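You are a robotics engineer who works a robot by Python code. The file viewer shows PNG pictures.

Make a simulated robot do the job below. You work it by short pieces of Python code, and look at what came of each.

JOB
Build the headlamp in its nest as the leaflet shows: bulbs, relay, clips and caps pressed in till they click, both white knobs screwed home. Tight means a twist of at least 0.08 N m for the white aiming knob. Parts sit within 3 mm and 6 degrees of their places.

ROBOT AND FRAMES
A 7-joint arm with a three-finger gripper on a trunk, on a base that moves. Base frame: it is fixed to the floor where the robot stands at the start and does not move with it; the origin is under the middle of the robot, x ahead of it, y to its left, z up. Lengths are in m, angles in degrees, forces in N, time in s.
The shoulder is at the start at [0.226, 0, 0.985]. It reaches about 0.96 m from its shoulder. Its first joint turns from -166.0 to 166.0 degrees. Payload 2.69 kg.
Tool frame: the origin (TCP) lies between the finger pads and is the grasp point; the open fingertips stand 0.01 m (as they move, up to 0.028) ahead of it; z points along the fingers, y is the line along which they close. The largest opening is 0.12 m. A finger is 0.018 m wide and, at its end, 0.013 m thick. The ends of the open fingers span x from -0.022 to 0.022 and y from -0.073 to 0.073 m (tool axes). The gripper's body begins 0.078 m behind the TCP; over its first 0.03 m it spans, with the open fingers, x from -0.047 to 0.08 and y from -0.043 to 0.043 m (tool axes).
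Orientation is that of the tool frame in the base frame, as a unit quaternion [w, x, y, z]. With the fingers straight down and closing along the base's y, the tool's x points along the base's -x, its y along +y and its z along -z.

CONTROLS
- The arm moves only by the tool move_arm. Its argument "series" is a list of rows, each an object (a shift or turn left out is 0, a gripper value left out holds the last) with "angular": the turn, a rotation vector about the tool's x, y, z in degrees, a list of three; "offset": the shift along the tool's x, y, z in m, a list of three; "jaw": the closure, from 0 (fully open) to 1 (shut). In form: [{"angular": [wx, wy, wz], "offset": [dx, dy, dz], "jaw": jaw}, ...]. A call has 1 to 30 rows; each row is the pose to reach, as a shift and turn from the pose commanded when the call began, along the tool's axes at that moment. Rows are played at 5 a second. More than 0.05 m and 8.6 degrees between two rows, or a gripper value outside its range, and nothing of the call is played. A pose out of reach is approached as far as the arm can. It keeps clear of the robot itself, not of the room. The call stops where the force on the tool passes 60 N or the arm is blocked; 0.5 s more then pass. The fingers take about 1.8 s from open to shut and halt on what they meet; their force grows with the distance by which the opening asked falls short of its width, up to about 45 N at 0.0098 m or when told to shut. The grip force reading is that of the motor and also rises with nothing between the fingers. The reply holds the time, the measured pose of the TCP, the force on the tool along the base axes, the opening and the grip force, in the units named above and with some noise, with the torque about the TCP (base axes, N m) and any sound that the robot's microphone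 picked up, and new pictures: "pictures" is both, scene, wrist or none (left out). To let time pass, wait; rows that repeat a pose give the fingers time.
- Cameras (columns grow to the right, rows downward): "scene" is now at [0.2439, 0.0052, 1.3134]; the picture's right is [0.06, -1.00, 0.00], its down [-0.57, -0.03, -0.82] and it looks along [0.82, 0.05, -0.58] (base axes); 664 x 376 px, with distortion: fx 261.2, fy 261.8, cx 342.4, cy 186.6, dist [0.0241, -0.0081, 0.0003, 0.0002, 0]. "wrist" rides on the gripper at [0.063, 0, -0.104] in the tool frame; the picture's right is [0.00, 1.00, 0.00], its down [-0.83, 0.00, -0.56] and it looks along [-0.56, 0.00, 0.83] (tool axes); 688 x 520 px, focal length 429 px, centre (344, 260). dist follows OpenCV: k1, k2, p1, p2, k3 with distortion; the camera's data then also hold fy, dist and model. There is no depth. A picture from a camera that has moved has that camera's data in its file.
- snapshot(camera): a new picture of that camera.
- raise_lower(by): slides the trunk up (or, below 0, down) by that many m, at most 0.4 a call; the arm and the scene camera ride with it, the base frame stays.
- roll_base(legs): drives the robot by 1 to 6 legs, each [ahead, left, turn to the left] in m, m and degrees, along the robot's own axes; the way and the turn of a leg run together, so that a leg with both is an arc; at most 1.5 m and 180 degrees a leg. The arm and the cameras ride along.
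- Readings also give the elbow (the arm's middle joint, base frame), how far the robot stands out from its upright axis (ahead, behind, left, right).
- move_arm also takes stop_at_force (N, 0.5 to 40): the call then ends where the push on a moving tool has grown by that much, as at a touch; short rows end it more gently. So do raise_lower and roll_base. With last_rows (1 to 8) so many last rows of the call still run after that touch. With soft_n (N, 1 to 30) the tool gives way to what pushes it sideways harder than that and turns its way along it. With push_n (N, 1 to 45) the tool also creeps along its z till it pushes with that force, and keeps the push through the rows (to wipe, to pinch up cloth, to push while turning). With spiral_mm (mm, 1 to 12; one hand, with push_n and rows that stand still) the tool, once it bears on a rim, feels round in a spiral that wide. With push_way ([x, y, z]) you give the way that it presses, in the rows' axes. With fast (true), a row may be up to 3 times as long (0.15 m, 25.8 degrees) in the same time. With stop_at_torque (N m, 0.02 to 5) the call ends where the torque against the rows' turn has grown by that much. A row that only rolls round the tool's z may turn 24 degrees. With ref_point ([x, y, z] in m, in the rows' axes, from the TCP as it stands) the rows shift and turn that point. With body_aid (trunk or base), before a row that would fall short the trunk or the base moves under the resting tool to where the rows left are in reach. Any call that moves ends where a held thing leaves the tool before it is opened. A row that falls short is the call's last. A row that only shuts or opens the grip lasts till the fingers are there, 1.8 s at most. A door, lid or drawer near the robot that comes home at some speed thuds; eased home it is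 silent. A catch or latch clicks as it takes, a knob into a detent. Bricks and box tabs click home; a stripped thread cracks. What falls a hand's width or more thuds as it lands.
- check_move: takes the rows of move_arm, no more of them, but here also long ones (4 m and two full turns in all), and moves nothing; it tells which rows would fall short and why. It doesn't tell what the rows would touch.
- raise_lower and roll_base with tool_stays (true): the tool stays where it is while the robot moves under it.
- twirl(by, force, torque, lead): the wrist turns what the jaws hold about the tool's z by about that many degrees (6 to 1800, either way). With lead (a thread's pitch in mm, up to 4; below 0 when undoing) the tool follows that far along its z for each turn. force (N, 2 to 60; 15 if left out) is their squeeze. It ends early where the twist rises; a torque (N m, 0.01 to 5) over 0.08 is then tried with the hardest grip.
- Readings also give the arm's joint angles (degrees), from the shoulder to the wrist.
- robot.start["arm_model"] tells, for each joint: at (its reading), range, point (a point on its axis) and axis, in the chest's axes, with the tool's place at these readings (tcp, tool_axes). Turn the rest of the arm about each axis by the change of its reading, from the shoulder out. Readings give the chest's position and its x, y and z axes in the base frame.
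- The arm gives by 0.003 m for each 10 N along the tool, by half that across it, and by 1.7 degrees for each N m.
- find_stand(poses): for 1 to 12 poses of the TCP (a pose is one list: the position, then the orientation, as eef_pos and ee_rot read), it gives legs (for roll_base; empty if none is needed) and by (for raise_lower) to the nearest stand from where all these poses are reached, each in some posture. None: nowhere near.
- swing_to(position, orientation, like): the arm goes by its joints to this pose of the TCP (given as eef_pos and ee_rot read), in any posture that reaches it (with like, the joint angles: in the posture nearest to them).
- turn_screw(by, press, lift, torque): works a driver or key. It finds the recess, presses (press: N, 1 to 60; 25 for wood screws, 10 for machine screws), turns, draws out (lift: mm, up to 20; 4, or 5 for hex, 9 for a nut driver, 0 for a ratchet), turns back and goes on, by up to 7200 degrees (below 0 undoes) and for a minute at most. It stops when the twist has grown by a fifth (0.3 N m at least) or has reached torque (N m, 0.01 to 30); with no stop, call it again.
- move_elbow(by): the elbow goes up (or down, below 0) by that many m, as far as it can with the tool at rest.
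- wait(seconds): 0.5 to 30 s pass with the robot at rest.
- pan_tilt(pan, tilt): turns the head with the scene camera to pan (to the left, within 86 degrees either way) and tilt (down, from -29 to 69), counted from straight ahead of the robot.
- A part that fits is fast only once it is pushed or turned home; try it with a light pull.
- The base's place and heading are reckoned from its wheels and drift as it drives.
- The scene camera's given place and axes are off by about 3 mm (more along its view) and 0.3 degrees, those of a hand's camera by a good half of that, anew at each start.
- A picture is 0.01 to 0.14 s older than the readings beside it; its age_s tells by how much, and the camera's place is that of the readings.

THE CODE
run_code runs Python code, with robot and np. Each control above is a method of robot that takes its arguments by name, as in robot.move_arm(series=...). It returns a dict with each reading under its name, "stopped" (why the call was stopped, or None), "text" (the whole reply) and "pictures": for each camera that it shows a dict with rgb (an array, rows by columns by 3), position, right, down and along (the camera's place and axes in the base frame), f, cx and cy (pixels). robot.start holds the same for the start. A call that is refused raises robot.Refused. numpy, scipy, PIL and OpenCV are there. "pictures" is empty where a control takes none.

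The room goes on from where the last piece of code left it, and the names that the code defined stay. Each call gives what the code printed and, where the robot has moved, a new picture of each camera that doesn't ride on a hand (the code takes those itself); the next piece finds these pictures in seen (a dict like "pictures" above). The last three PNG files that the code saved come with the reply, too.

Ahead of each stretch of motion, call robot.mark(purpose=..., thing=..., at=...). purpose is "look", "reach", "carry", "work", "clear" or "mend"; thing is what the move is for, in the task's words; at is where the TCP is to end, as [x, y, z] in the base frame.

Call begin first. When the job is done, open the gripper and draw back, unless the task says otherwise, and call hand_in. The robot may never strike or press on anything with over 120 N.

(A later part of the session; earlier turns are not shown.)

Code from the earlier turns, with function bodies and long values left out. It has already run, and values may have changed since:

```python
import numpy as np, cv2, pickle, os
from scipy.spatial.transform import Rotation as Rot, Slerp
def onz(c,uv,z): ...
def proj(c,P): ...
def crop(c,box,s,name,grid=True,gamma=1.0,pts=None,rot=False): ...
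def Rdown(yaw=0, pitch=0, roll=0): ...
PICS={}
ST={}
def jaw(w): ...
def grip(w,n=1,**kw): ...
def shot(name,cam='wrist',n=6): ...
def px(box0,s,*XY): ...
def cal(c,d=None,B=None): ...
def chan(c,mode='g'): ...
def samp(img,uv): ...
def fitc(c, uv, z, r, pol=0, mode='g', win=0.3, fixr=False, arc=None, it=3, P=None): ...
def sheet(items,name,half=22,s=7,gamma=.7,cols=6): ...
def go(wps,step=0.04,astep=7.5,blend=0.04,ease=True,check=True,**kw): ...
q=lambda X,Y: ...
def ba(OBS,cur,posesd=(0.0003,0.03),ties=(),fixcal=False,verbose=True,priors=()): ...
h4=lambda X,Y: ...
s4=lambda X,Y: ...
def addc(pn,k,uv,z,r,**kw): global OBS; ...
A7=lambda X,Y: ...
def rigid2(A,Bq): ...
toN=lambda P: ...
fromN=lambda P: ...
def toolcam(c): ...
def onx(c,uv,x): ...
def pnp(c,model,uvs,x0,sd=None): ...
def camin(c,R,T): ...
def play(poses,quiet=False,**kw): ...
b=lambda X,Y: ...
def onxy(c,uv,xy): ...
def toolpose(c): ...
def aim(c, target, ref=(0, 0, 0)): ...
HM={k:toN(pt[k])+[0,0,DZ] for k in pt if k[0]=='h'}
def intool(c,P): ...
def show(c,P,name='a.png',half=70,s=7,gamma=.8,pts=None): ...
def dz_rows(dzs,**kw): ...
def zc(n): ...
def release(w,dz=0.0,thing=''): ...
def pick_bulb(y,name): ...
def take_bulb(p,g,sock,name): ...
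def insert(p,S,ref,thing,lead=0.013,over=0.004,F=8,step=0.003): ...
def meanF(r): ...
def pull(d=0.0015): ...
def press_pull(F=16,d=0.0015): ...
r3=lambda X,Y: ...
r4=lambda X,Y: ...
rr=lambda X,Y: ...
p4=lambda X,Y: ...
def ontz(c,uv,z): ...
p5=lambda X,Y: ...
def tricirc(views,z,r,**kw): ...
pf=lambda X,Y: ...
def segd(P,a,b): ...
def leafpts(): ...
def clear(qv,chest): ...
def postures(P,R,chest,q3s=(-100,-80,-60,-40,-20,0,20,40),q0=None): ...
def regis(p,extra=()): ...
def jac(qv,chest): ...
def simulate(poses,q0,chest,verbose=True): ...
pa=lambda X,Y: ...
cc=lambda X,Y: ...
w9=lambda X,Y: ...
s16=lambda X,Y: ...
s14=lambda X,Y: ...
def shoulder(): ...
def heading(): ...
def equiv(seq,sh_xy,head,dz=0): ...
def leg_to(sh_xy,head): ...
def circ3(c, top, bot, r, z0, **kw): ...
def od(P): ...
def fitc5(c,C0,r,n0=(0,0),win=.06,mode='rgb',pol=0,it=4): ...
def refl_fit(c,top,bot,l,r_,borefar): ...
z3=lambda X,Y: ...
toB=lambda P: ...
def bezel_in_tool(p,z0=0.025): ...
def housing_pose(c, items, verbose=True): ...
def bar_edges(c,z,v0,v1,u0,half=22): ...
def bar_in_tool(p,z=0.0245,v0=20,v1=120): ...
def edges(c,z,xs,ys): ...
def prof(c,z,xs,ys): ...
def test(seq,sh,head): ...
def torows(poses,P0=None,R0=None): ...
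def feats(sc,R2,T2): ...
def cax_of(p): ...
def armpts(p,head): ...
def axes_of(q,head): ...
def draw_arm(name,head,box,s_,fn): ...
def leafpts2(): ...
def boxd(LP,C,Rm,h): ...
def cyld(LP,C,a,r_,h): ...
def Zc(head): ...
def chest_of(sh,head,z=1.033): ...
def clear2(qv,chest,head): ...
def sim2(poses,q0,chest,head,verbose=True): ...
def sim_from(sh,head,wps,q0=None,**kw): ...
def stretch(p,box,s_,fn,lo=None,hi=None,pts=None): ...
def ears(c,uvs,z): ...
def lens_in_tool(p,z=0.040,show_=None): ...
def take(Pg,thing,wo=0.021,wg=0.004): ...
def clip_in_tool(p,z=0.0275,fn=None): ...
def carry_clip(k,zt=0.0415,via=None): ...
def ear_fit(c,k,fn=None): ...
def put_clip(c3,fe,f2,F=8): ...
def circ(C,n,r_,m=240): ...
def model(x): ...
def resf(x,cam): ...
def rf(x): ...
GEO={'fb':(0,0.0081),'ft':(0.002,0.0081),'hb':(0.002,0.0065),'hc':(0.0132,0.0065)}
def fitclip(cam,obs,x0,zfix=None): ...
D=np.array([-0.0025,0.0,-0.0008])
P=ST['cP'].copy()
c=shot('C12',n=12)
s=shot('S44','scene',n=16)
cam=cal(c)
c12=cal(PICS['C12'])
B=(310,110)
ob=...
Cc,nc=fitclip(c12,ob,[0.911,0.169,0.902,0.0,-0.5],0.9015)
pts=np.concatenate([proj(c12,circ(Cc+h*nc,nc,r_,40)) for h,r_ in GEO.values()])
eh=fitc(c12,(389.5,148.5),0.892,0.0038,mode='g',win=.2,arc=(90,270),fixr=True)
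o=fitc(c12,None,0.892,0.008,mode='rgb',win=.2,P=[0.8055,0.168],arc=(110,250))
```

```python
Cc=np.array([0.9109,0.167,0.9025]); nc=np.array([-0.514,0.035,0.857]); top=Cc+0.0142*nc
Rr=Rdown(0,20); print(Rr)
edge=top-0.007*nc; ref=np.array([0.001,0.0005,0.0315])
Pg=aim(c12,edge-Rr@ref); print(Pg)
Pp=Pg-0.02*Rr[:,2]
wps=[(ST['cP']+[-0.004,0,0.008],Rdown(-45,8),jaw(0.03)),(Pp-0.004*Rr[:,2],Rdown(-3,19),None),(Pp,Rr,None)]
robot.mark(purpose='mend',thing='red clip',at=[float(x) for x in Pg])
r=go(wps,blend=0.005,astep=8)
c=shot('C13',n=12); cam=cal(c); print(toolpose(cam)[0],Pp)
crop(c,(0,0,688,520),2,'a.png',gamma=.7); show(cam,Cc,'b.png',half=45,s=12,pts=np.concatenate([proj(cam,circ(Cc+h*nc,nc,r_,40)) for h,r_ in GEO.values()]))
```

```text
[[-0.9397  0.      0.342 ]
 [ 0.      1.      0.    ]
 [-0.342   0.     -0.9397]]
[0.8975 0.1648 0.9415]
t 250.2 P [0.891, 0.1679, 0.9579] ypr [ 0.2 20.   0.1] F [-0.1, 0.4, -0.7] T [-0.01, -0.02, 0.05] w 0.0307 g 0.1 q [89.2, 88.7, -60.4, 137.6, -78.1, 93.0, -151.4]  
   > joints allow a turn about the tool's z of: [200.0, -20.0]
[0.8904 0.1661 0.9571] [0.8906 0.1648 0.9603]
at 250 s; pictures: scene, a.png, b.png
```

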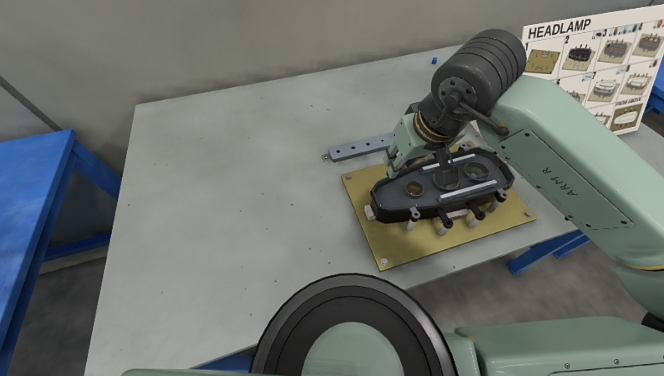

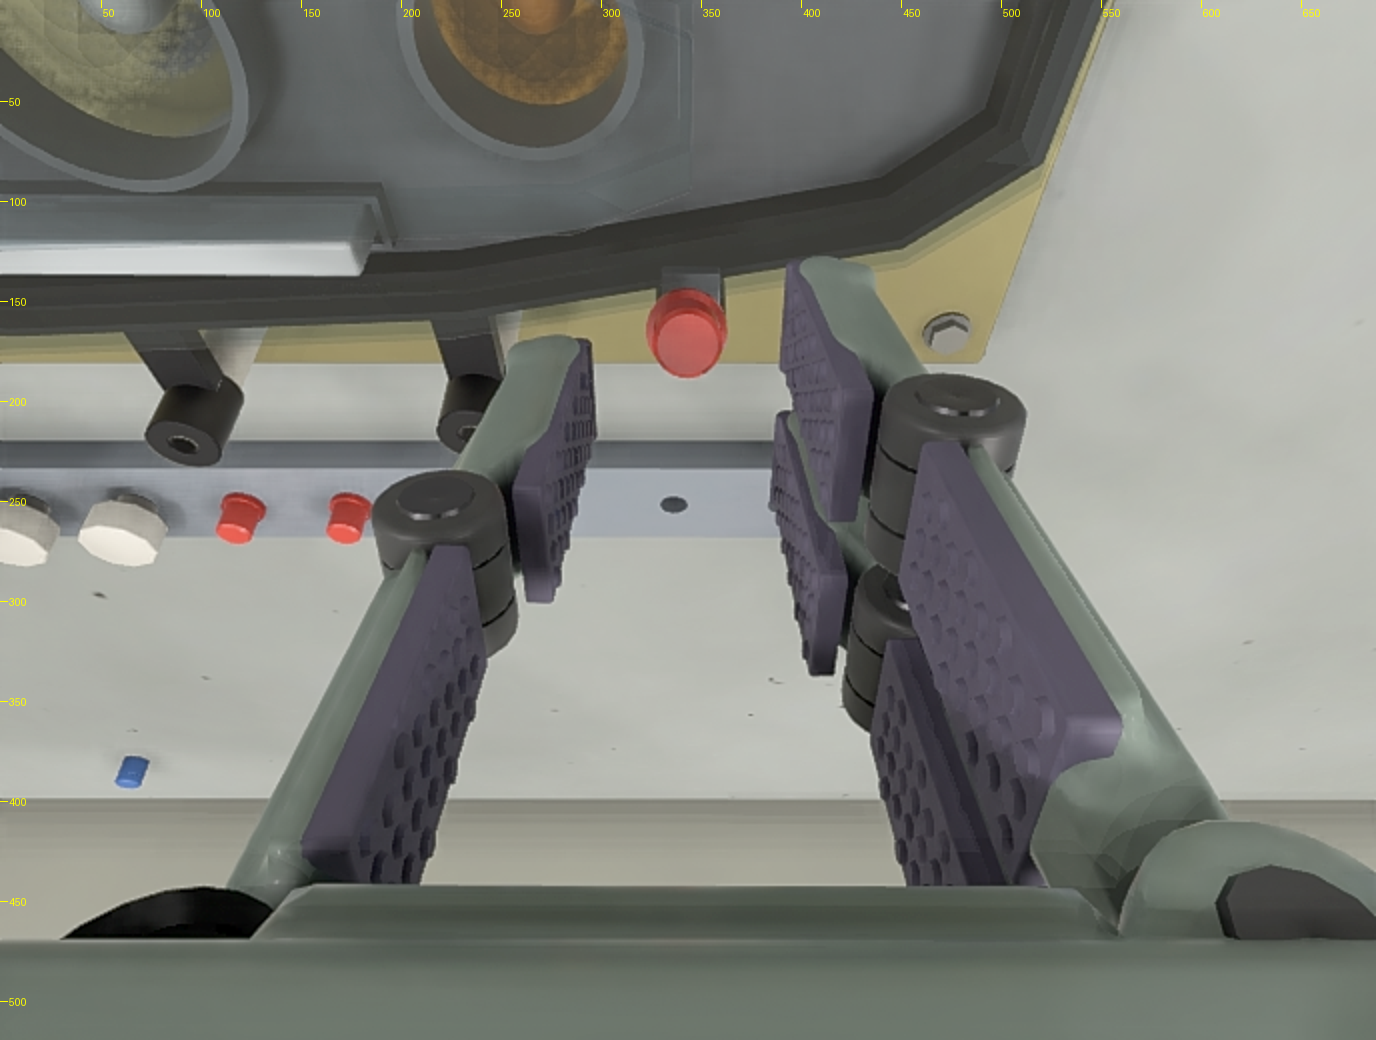

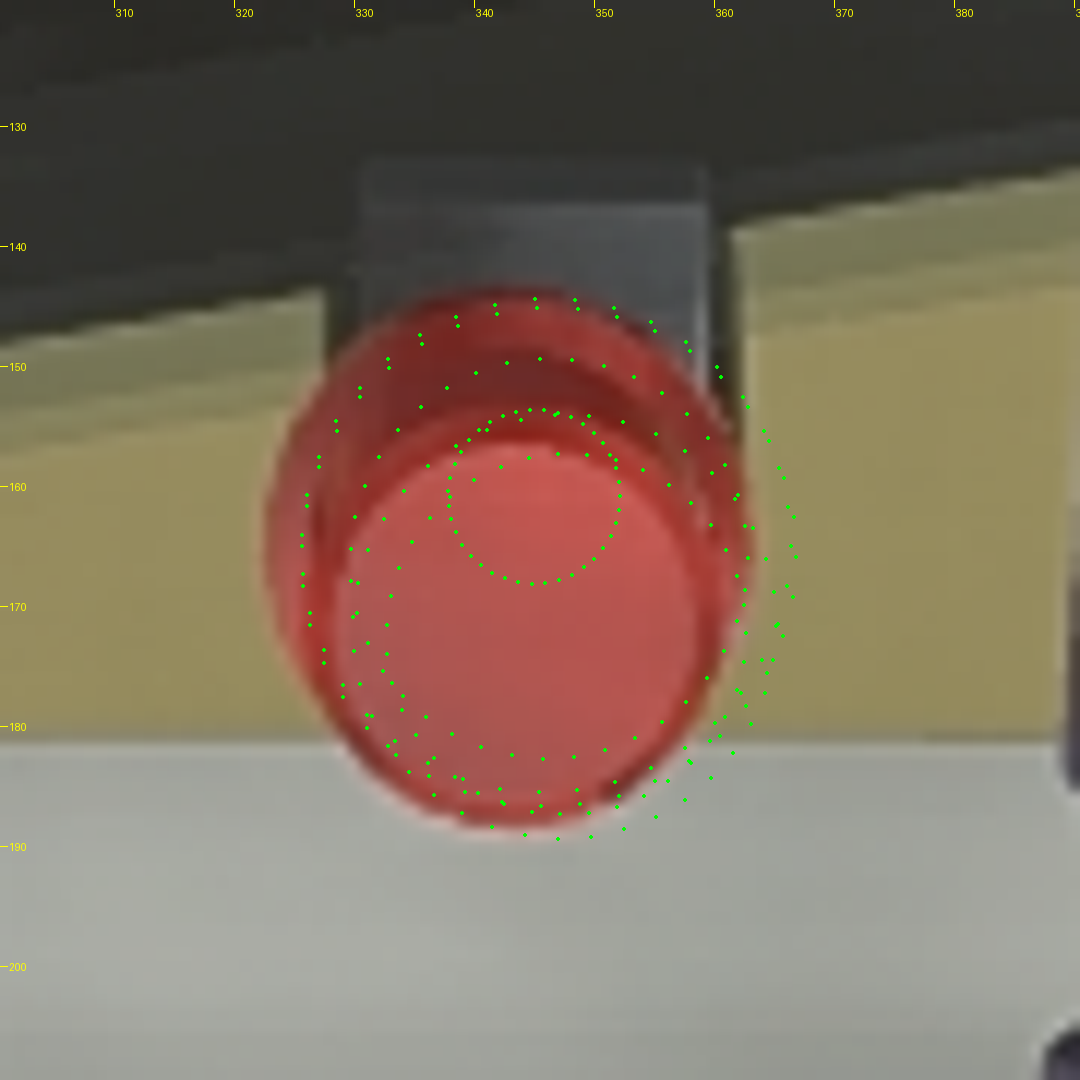

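```python
c13=cal(PICS['C13'])
edge13=edge+[-0.0002,-0.0013,0]
Pg=aim(c13,edge13,ref); print(Pg,ST['cP'],intool(c13,edge13))
r=go([(Pg-0.008*Rr[:,2],None,jaw(0.024)),(Pg,None,jaw(0.02))],step=0.008)
c=shot('C14',n=10); cam=cal(c); print(toolpose(cam)[0],'edge in tool',intool(cam,edge13))
show(cam,Cc,'b.png',half=50,s=10,pts=np.concatenate([proj(cam,circ(Cc+[-0.0002,-0.0013,0]+h*nc,nc,r_,30)) for h,r_ in [GEO['fb'],GEO['tp']]]))
```

```text
[0.8975 0.1642 0.9418] [0.8906 0.1648 0.9603] [ 0.0009 -0.0002  0.0512]
t 251.9 P [0.8967, 0.1646, 0.9392] ypr [-0.2 19.9  0. ] F [0.0, 0.1, -0.1] T [0.02, -0.03, 0.02] w 0.02 g 0.1 q [89.0, 87.4, -63.7, 138.3, -81.6, 91.8, -151.1]  
   > joints allow a turn about the tool's z of: [260.0, -20.0]
[0.8962 0.1658 0.9393] edge in tool [0.0004 0.0002 0.0325]
at 252 s; pictures: scene, b.png
```

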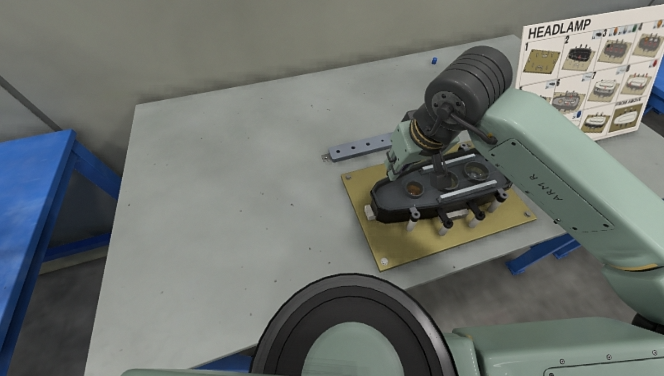

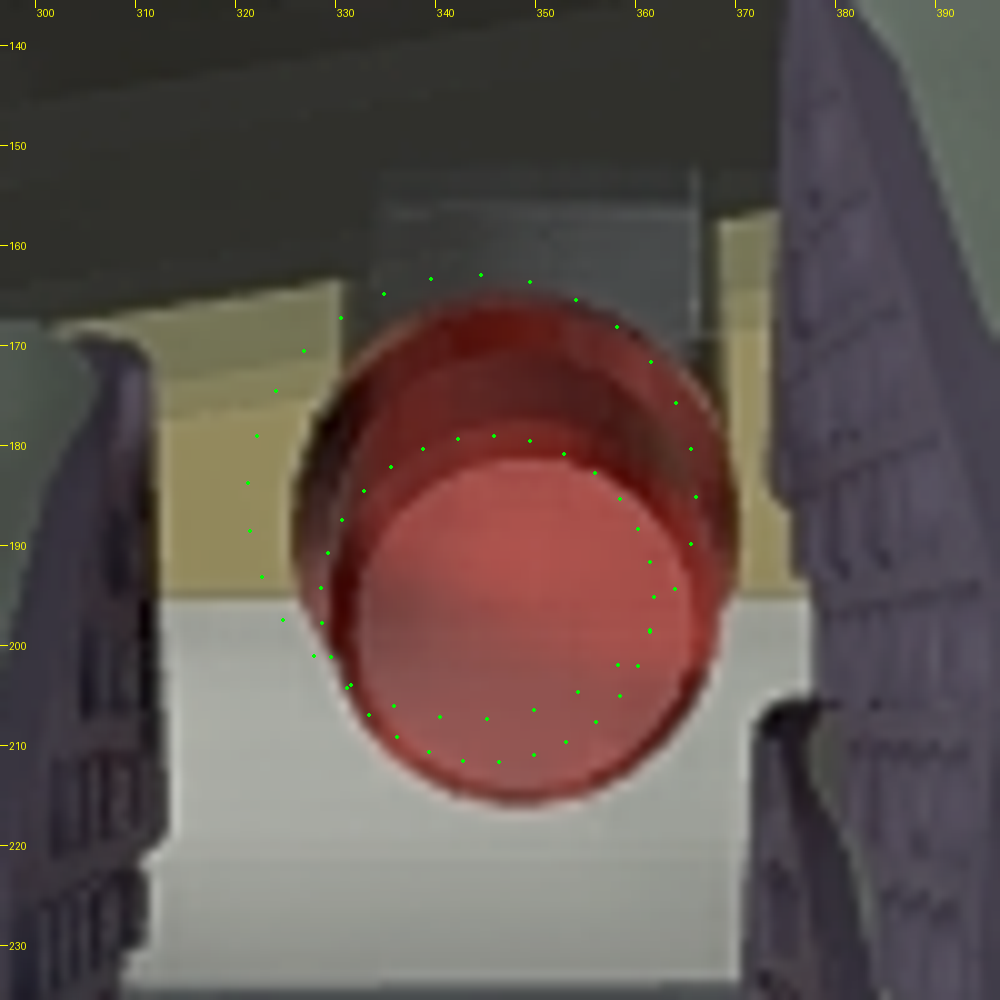

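```python
P=ST['cP']+[0,0.0008,0]+0.0007*Rr[:,2]
r=play([(P,ST['cR'],jaw(0.0165))])
r=grip(0.0045)
c=shot('C15',n=8)
im1=crop(c,(300,140,400,240),8,'a.png',gamma=.8)
f,f2=clip_in_tool(c,z=0.0255)
```

```text
t 252.3 P [0.8968, 0.1647, 0.939] ypr [-0.1 19.9  0. ] F [-0.2, -0.1, -0.3] T [-0.01, 0.0, 0.03] w 0.0159 g 0.2 q [89.0, 87.3, -63.8, 138.2, -81.6, 91.8, -151.2]  
   > joints allow a turn about the tool's z of: [260.0, -20.0]
t 253.1 P [0.8968, 0.1647, 0.939] ypr [-0.1 19.9  0. ] F [-0.7, -1.4, 0.6] T [-0.01, -0.01, -0.01] w 0.0124 g 30.3 q [89.0, 87.3, -63.8, 138.2, -81.6, 91.8, -151.2]  
   > mean force: [0.38, 0.13, -0.13]
   > joints allow a turn about the tool's z of: [260.0, -20.0]
head [0.0013 0.0003 0.0255] flange [-0.0003  0.0007  0.0395] v 165.0 216.2
at 253 s; pictures: scene, a.png
```

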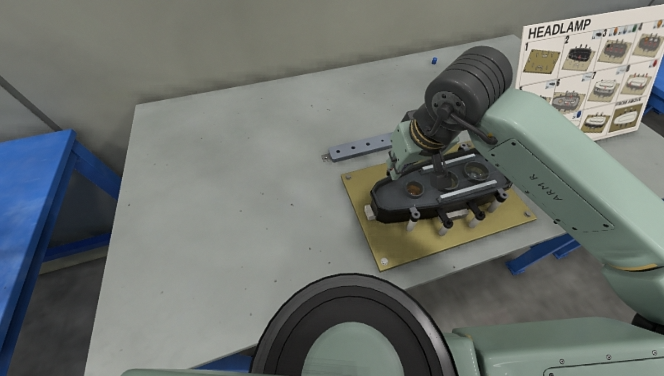

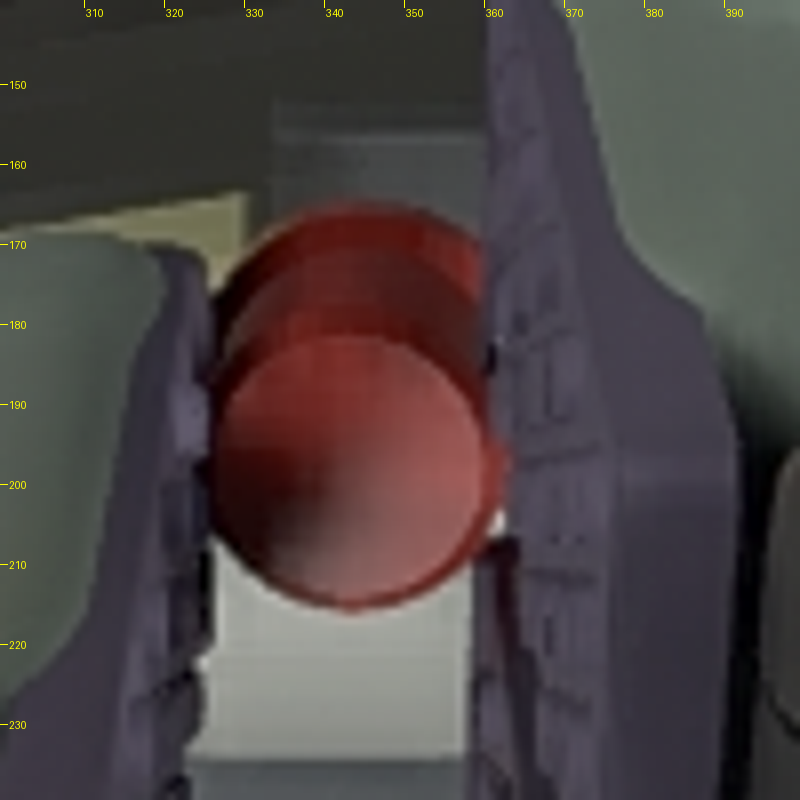

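```python
def clip_fit_tool(p,x0=None,fn=None,zf=None):
    # automatic fit of the held clip: top flat circle, lower silhouette of the chamfer, upper silhouette of the flange
    tc=toolcam(p); img=chan(p,'rgb'); red=chan(p,'red')
    x=np.array([0.0,0.0005,0.0385,0.,0.]) if x0 is None else np.array(x0,float)
    def mod(x): return x[:3],Rot.from_rotvec([x[3],x[4],0]).apply([0,0,-1.])
    return tc,mod
tc=toolcam(PICS['C15']); B=(300,140)
def model(x):
    n=Rot.from_rotvec([x[3],x[4],0]).apply([0,0,SG]); return x[:3],n
SG=-1.
ob=[('ft',px(B,8,360,202,290,217,240,258,440,218,478,242)),('hb',px(B,8,360,245,290,262,430,268)),('tp',px(B,8,350,334,275,355,228,410,215,470,420,355,470,410,484,470,455,560,350,604,260,570)),('hc',px(B,8,350,614,270,590,440,585,500,470))]
for zf in(0.037,0.0385,0.040): Ct,nt=fitclip(tc,ob,[0,0.0005,0.0385,0,0.15],zf)
```

```text
C [0.0002 0.001  0.037 ] n [ 0.1672 -0.0598 -0.9841] lean 169.8 rms 0.47
C [-0.0003  0.001   0.0385] n [ 0.1577 -0.0587 -0.9857] lean 170.3 rms 0.49
C [-0.0009  0.001   0.0399] n [ 0.1481 -0.0555 -0.9874] lean 170.9 rms 0.57
at 253 s; pictures: none, as the robot has not moved
```

```python
Ct=np.array([-0.0003,0.001,0.0385]); nt=np.array([0.158,-0.059,-0.986]); nt/=np.linalg.norm(nt)
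def upright(R,n):
    w_=R@n; ax=np.cross(w_,[0,0,1.]); return Rot.from_rotvec(ax/np.linalg.norm(ax)*np.arccos(w_[2])).as_matrix()@R
Ru=upright(ST['cR'],nt); tipT=Ct-0.011*nt
Eh=np.array([0.9240,0.1678,0.892])
Ph=Eh+[0,0,0.008]-Ru@tipT+[0.0005,-0.001,0.001]; print(Ph,Rot.from_matrix(Ru@Rdown(0).T).as_rotvec(degrees=True))
robot.mark(purpose='mend',thing='red clip',at=[float(x) for x in Ph-[0,0,0.019]])
P=ST['cP'].copy(); Rm=Slerp([0,1],Rot.from_matrix([ST['cR'],Ru]))(0.5).as_matrix()
r=go([(P+[0,0,0.012],None,None),((P+Ph)/2+[0,0,0.014],Rm,None),(Ph+[0,0,0.006],Ru,None),(Ph,Ru,None)],step=0.012,astep=6,blend=0.005)
c=shot('C16',n=12); s=shot('S45','scene',n=12); crop(c,(0,0,688,520),2,'a.png',gamma=.7); crop(c,(300,120,400,230),10,'b.png',gamma=.8); crop(s,(378,152,406,180),36,'c.png',gamma=.7)
```

```text
[0.9303 0.1681 0.9501] [-3.4439  9.0751  0.6072]
t 255.1 P [0.9277, 0.17, 0.9479] ypr [ 0.2 -9.  -3.4] F [0.4, -0.5, -0.4] T [-0.03, 0.0, 0.02] w 0.0124 g 30.0 q [68.5, 106.4, -76.1, 117.7, -67.6, 103.6, -149.5]  
   > joints allow a turn about the tool's z of: [80.0, -20.0]
at 255 s; pictures: scene, a.png, b.png, c.png
```

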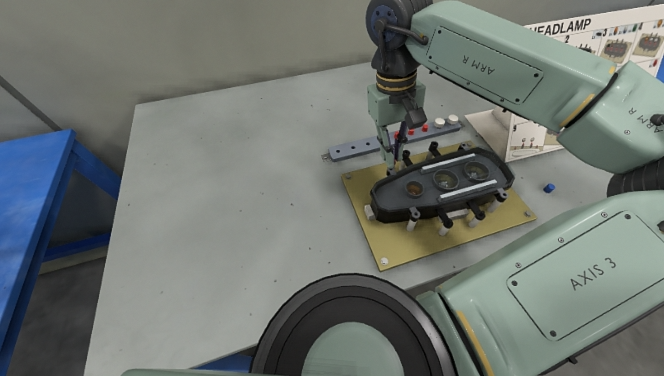

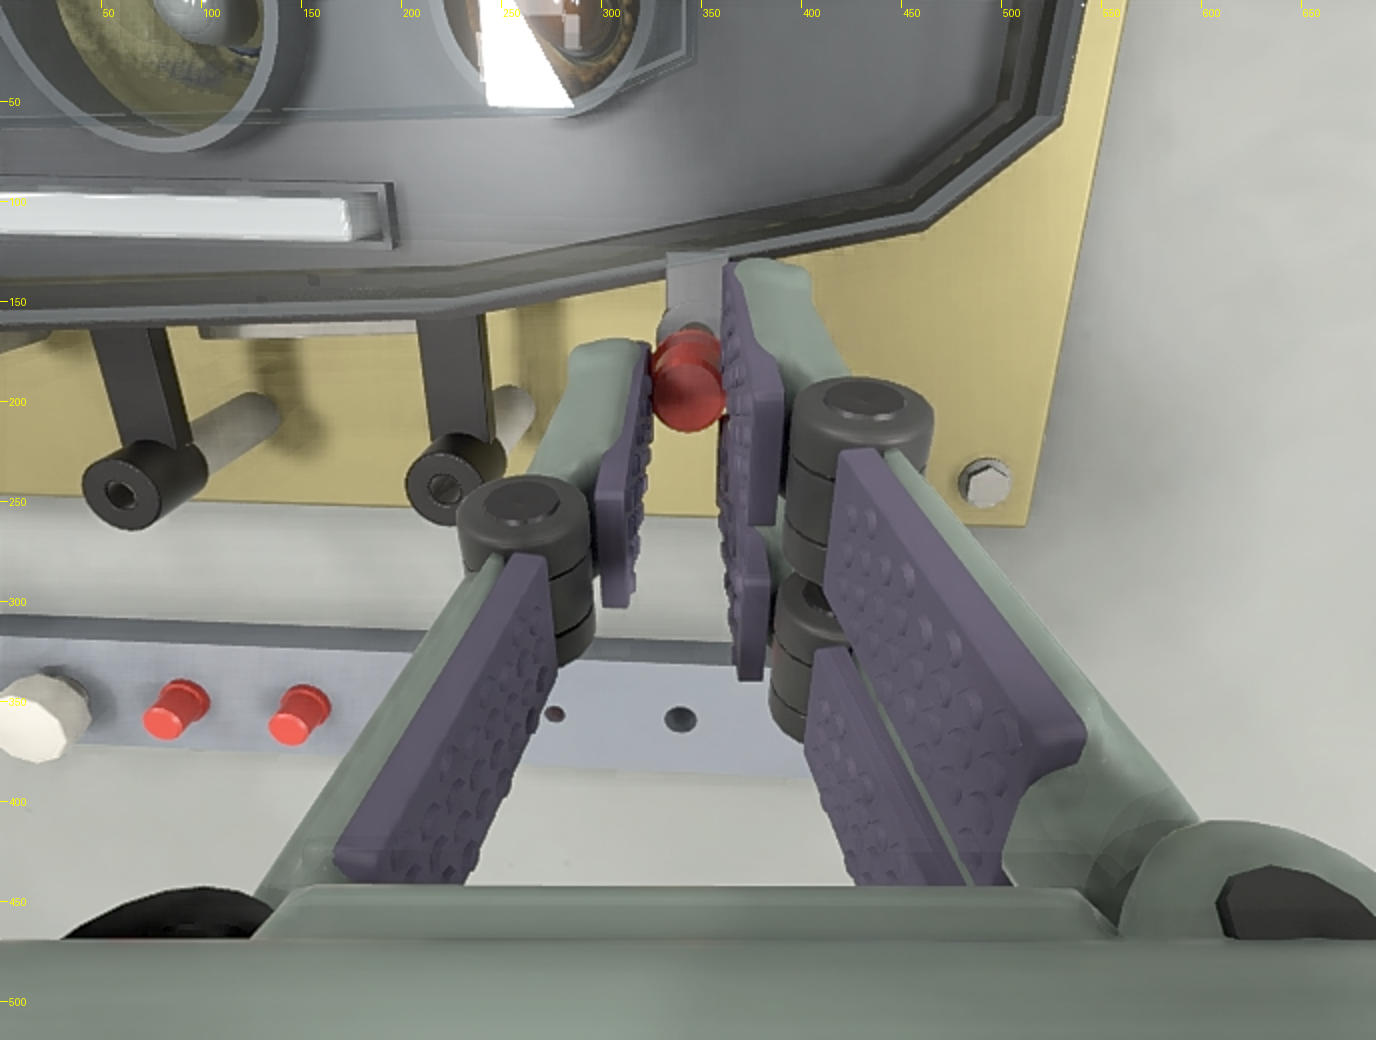

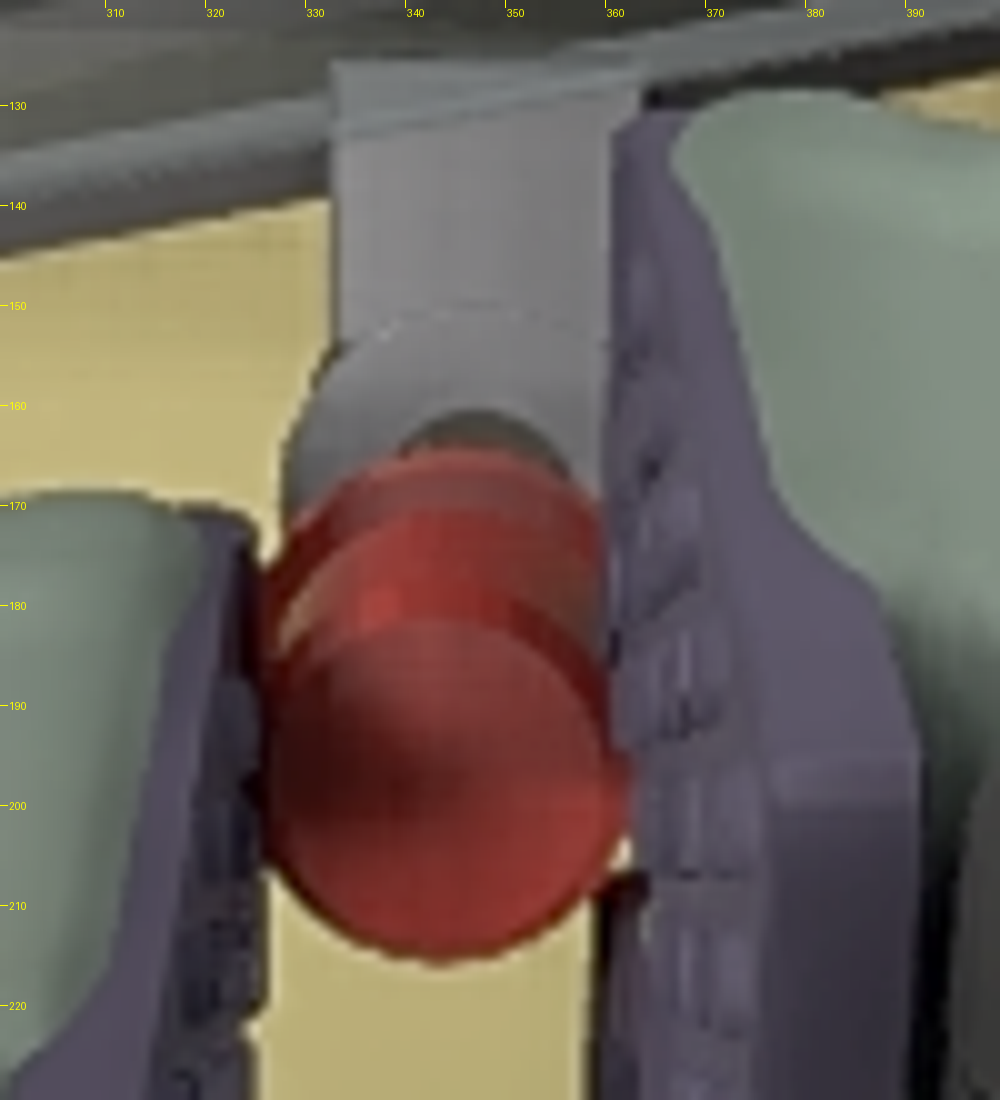

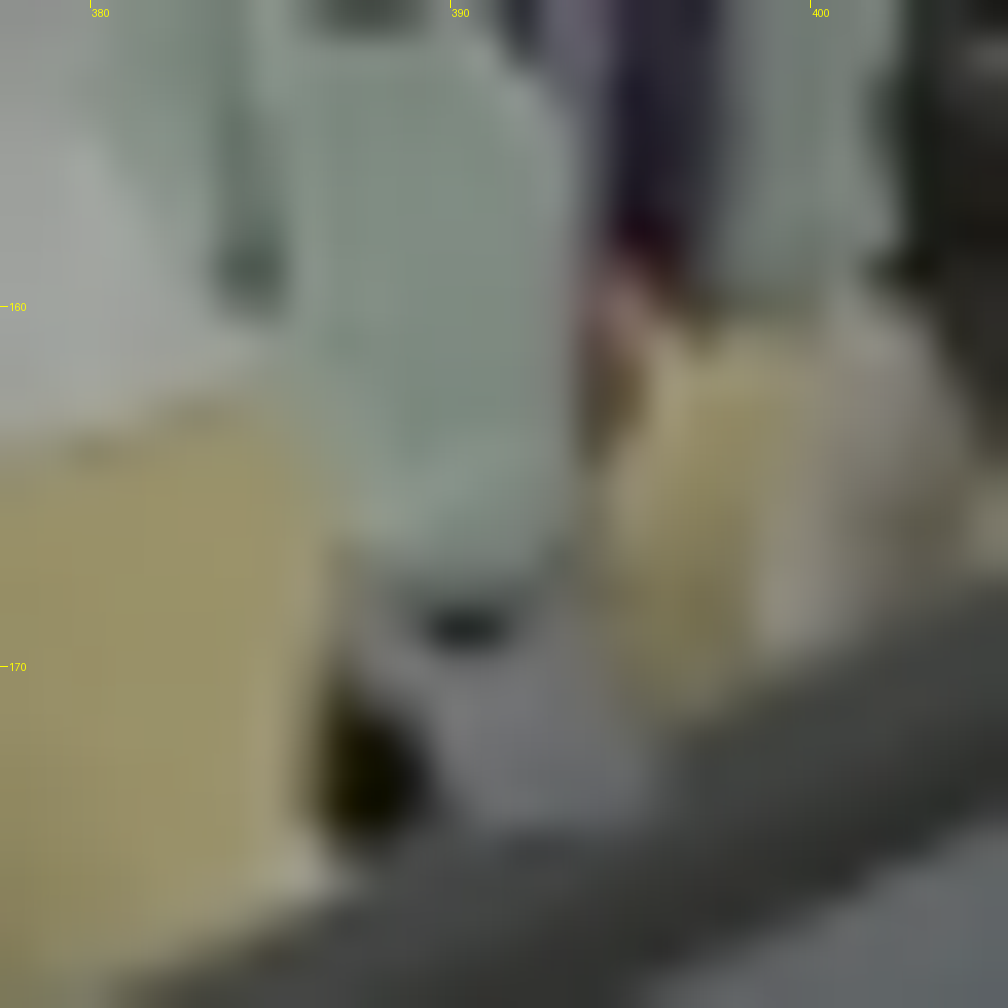

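```python
c16=cal(PICS['C16']); tc=toolcam(PICS['C16']); B=(300,120)
ob=[('ft',px(B,10,460,446,380,462,310,510,540,468,590,510)),('hb',px(B,10,455,505,370,525,310,580,540,535)),('tp',px(B,10,440,617,360,632,295,690,520,640,580,700,600,790,440,952)),('hc',px(B,10,440,965,350,940,280,880,540,935,610,850))]
Ct2,nt2=fitclip(tc,ob,[0,0.0005,0.0385,0,0.15],0.0385)
Tp,Rp=toolpose(c16)
kr=fitc(c16,(60,246),0.889,0.009,mode='rgb',win=.15); kl=fitc(c16,(222,244),0.889,0.009,mode='rgb',win=.15,arc=(60,330)); 
for zz in(0.892,0.891,0.890):
    h=fitc(c16,(347.3,170),zz,0.0038,mode='g',pol=1,win=.25,arc=(125,235),fixr=True); o=fitc(c16,None,zz,0.008,mode='rgb',win=.15,P=h['C'],arc=(235,275),fixr=True)
    a_=onz(c16,kr['uv'],zz-0.003); b2=onz(c16,kl['uv'],zz-0.003)
    print(zz,'hole',h['C'],'ring',o['C'],'dist KR',np.linalg.norm(a_[:2]-h['C'][:2]).round(4),np.linalg.norm(HM['hKR']-HM['hFL']).round(4),'KL-KR',np.linalg.norm(a_-b2).round(4),np.linalg.norm(HM['hKR']-HM['hKL']).round(4))
print('tip',Tp+Rp@(Ct2-0.011*nt2),'flange',Tp+Rp@Ct2,'axis',Rp@nt2)
show(c16,h['C'],'a.png',half=36,s=13,pts=np.r_[h['out'],o['out']])
```

```text
C [-0.0004  0.0009  0.0385] n [ 0.1686 -0.0611 -0.9838] lean 169.7 rms 0.48
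0.892 hole [0.9214 0.1677 0.892 ] ring [0.9211 0.1679 0.892 ] dist KR 0.1354 0.1359 KL-KR 0.0747 0.0752
0.891 hole [0.9216 0.1677 0.891 ] ring [0.9214 0.1678 0.891 ] dist KR 0.1362 0.1359 KL-KR 0.0752 0.0752
0.89 hole [0.9218 0.1676 0.89  ] ring [0.9216 0.1677 0.89  ] dist KR 0.137 0.1359 KL-KR 0.0756 0.0752
tip [0.9229 0.1685 0.8983] flange [0.9228 0.1684 0.9093] axis [-0.0142 -0.0031  0.9999]
at 255 s; pictures: a.png
```

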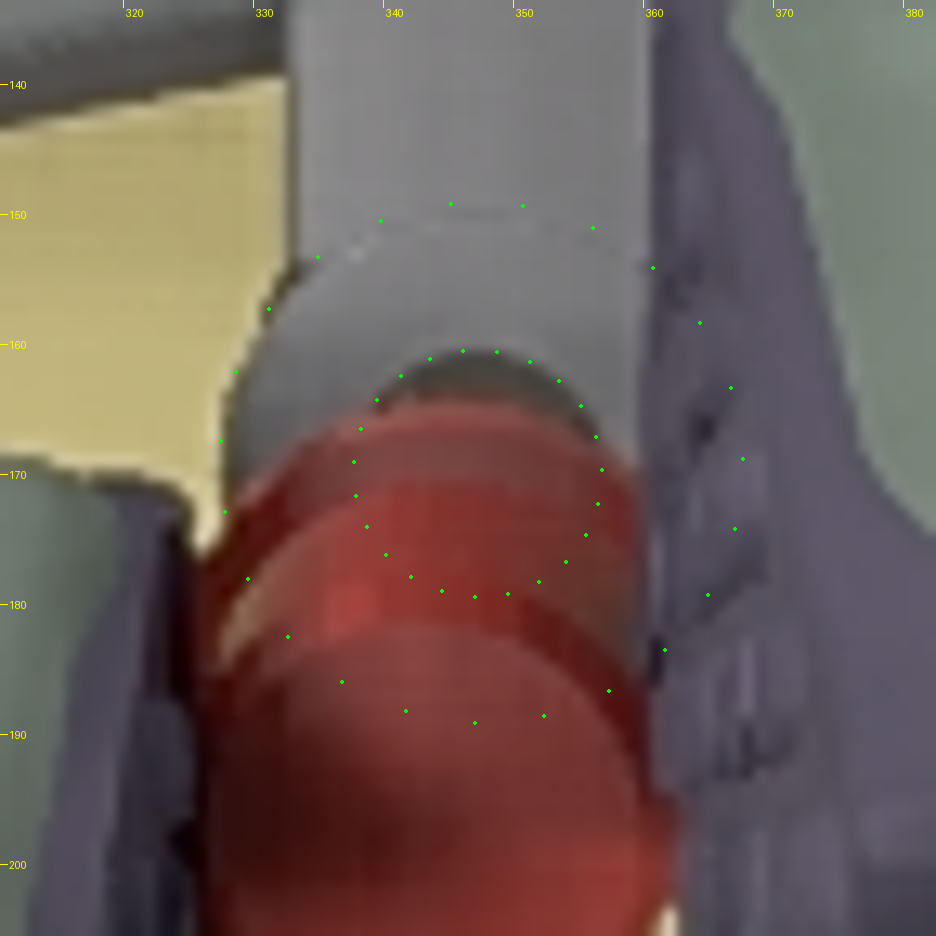

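```python
import inspect
c=PICS['C16']; cc=cal(c)
Hh=np.array([0.9215,0.1677,0.8912]); tip=np.array([0.9229,0.1685,0.8983]); fl=np.array([0.9228,0.1684,0.9093])
nz=np.array([0,0,1.])
pts=np.r_[proj(cc,circ(Hh,nz,0.0038,40)),proj(cc,circ(tip,nz,0.003,30)),proj(cc,circ(fl,nz,0.0081,40))]
show(cc,Hh+[0,0,0.008],'a.png',half=60,s=8,pts=pts)
show(cc,Hh+[0,0,0.008],'b.png',half=60,s=8)
from PIL import Image
Image.fromarray(c['rgb']).save('c.png')
print(cc['position'],cc['along'],ST['P'],ST['cP'],toolpose(c))
```

```text
[0.8821 0.1754 1.0597] [ 0.4227 -0.0442 -0.9052] [0.9277 0.17   0.9479] [0.9303 0.1681 0.9501] (array([0.9288, 0.1694, 0.9479]), array([[-0.9877, -0.0175, -0.1557],
       [-0.0078,  0.998 , -0.0621],
       [ 0.1564, -0.0601, -0.9859]]))
at 255 s; pictures: a.png, b.png, c.png
```

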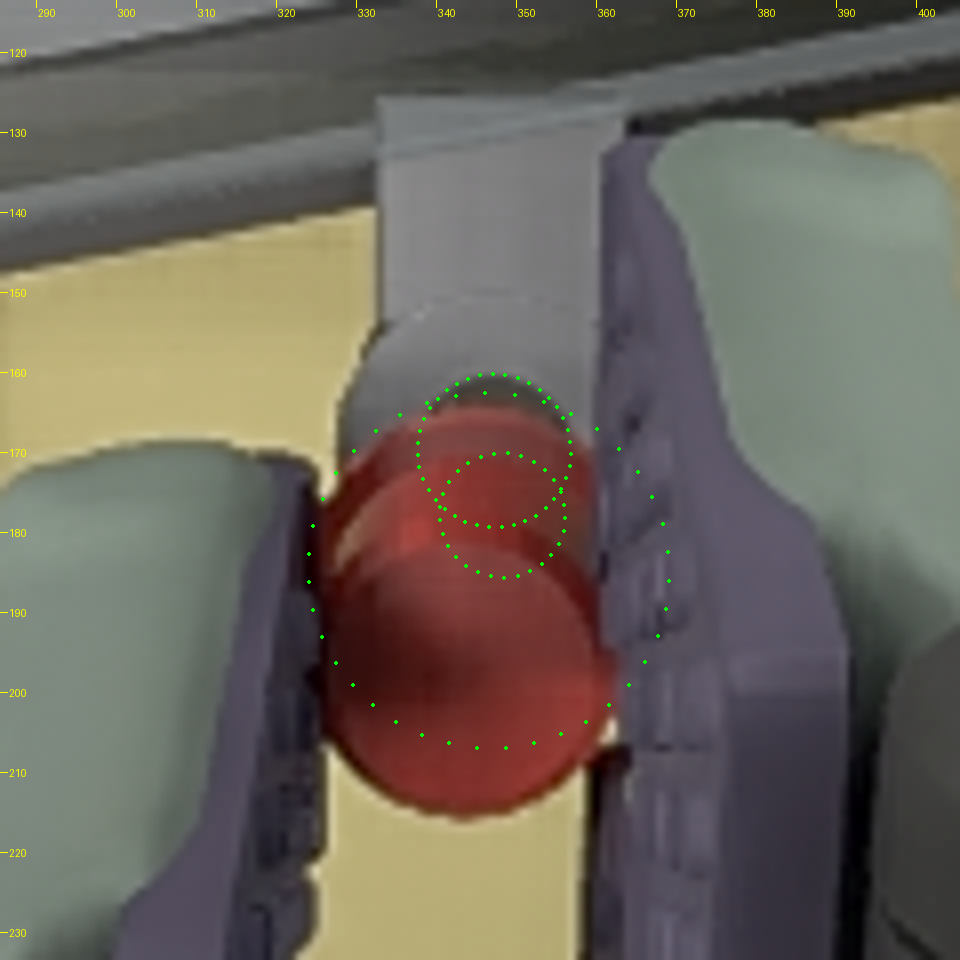

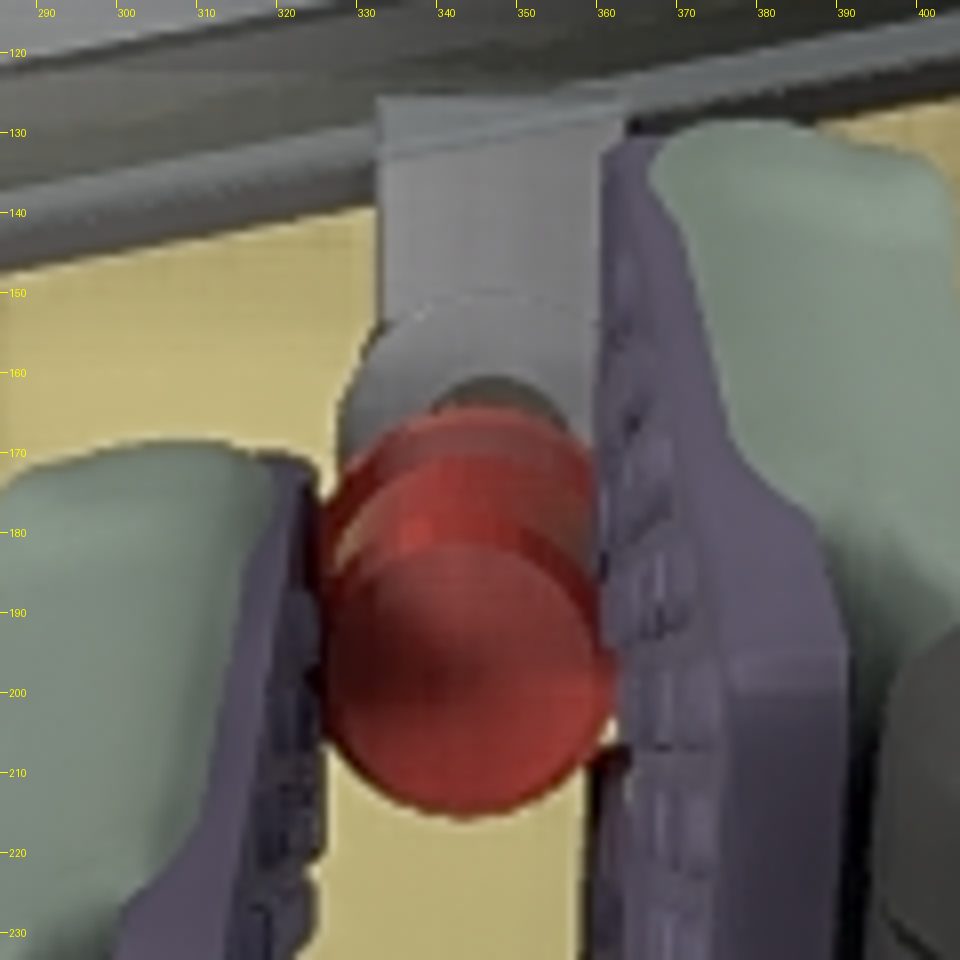

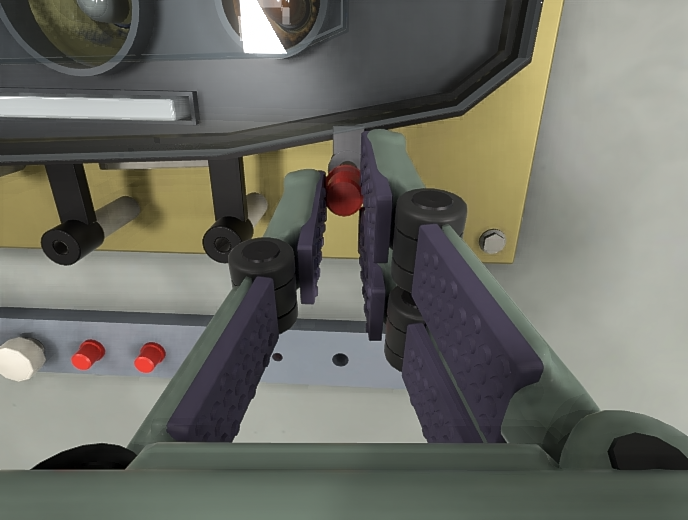

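```python
P0=ST['cP'].copy()
tgt=P0+np.array([-0.0013,-0.0008,-0.005])
robot.mark(purpose='work',thing='red clip',at=[float(x) for x in (tgt+[0,0,-0.013])])
r=play([(P0+np.array([-0.0008,-0.0005,-0.002]),ST['cR'],None),(P0+np.array([-0.0013,-0.0008,-0.004]),ST['cR'],None),(tgt,ST['cR'],None),(tgt,ST['cR'],None)],stop_at_force=2.5)
c=shot('C17'); cc=cal(c); T,R=toolpose(c)
Ct2_=np.array([-0.0004,0.0009,0.0385]); nt2_=np.array([0.169,-0.061,-0.984])
fl=T+R@Ct2_; nn=R@nt2_; tip=fl-0.011*nn
print('fl',fl,'tip',tip,'n',nn)
pts=np.r_[proj(cc,circ(Hh,nz,0.0038,40)),proj(cc,circ(Hh-[0,0,0.0],nz,0.008,60)),proj(cc,circ(fl+0.002*nn,nn,0.0081,40))]
show(cc,Hh+[0,0,0.008],'a.png',half=50,s=9,pts=pts)
show(cc,Hh+[0,0,0.008],'b.png',half=50,s=9)
```

```text
t 256.0 P [0.9282, 0.1683, 0.9429] ypr [ 0.3 -8.8 -3.4] F [-0.2, 0.8, -0.3] T [0.01, -0.01, 0.02] w 0.0124 g 29.9 q [68.8, 105.9, -76.6, 118.1, -68.2, 103.3, -149.6]  
   > joints allow a turn about the tool's z of: [80.0, -20.0]
fl [0.9214 0.1665 0.9051] tip [0.9216 0.1665 0.8941] n [-0.0138 -0.0005  1.0002]
at 256 s; pictures: scene, a.png, b.png
```

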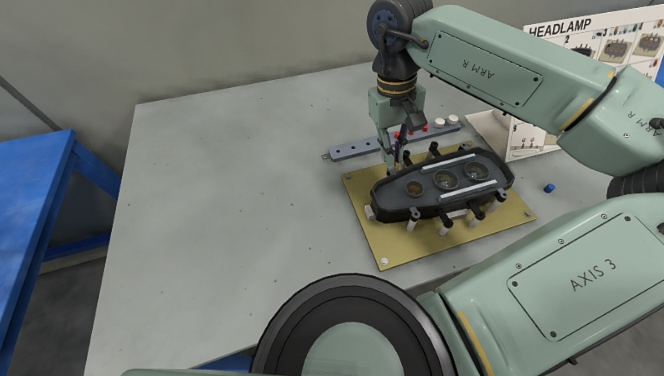

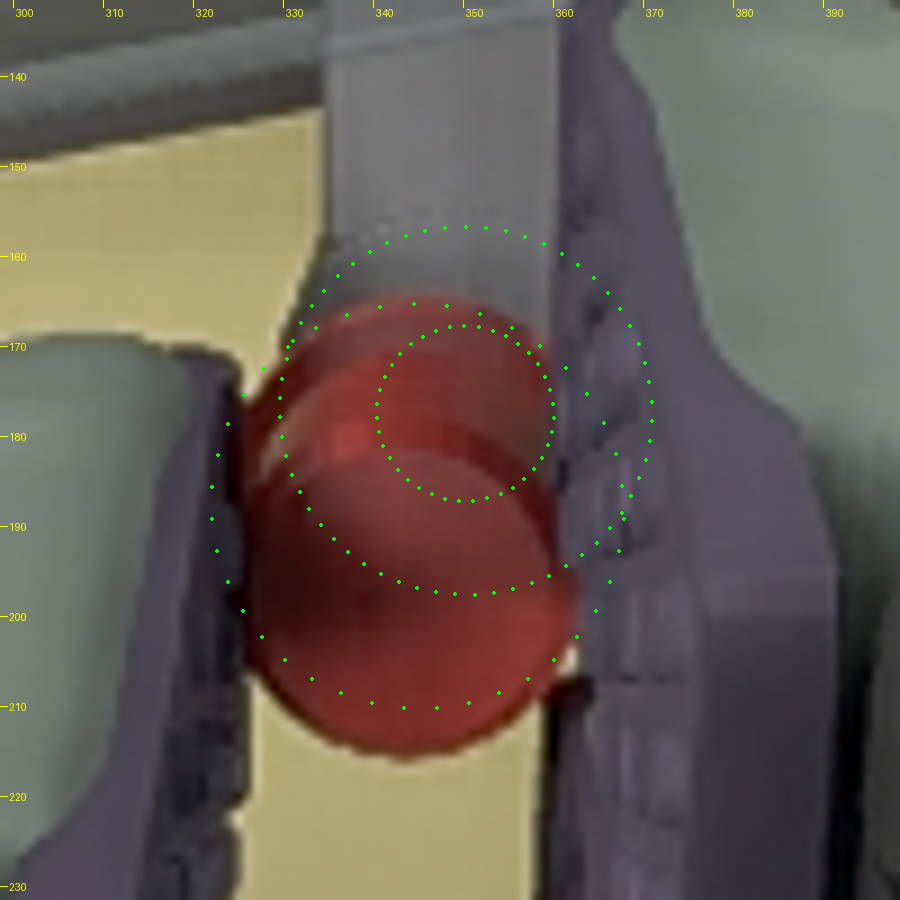

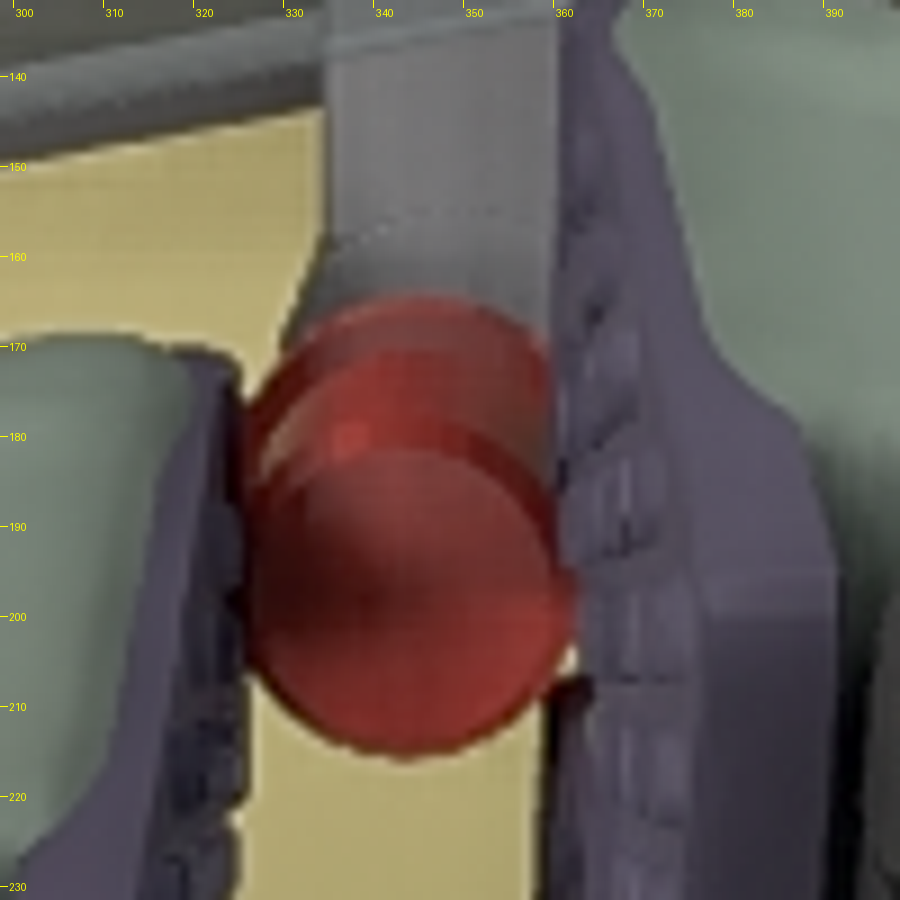

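```python
c6=cal(PICS['C16']); c7=cal(PICS['C17'])
def camR(c): return np.array([c['right'],c['down'],c['along']]).T
def carry(P,ca,cb): return np.array(cb['position'])+camR(cb)@(camR(ca).T@(np.array(P)-np.array(ca['position'])))
tip6=np.array([0.9229,0.1685,0.8983]); fl6=np.array([0.9228,0.1684,0.9093])
tip7=carry(tip6,c6,c7); fl7=carry(fl6,c6,c7); print(tip7,fl7)
import cv2
def orth(c,z,C,half=0.03,ppm=10000):
    xs=np.arange(-half,half,1/ppm); X,Y=np.meshgrid(xs,xs,indexing='ij')
    P=np.stack([C[0]+X,C[1]+Y,np.full_like(X,z)],-1).reshape(-1,3); U=proj(c,P).astype(np.float32)
    return cv2.remap(c['rgb'],U[:,0].reshape(X.shape),U[:,1].reshape(X.shape),cv2.INTER_CUBIC)
A=orth(c6,0.8912,Hh); B=orth(c7,0.8912,Hh)
Image.fromarray(np.hstack([A,B])).save('a.png')
# template: tab's left edge + ear shoulder + lens edge
def shift(A,B,box,m=25):
    x0,y0,x1,y1=box; t=cv2.cvtColor(A[y0:y1,x0:x1],cv2.COLOR_RGB2GRAY).astype(np.float32); s=cv2.cvtColor(B[y0-m:y1+m,x0-m:x1+m],cv2.COLOR_RGB2GRAY).astype(np.float32)
    r=cv2.matchTemplate(s,t,cv2.TM_CCOEFF_NORMED); k=np.unravel_index(r.argmax(),r.shape); return np.array(k)-m,r.max()
print(shift(A,B,(150,130,260,270)),shift(A,B,(200,200,260,275)))
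```

```text
[0.9211 0.1671 0.8935] [0.921  0.167  0.9045]
(array([-11,  -3]), np.float32(0.9695357)) (array([-12,  -3]), np.float32(0.9626257))
at 256 s; pictures: a.png
```

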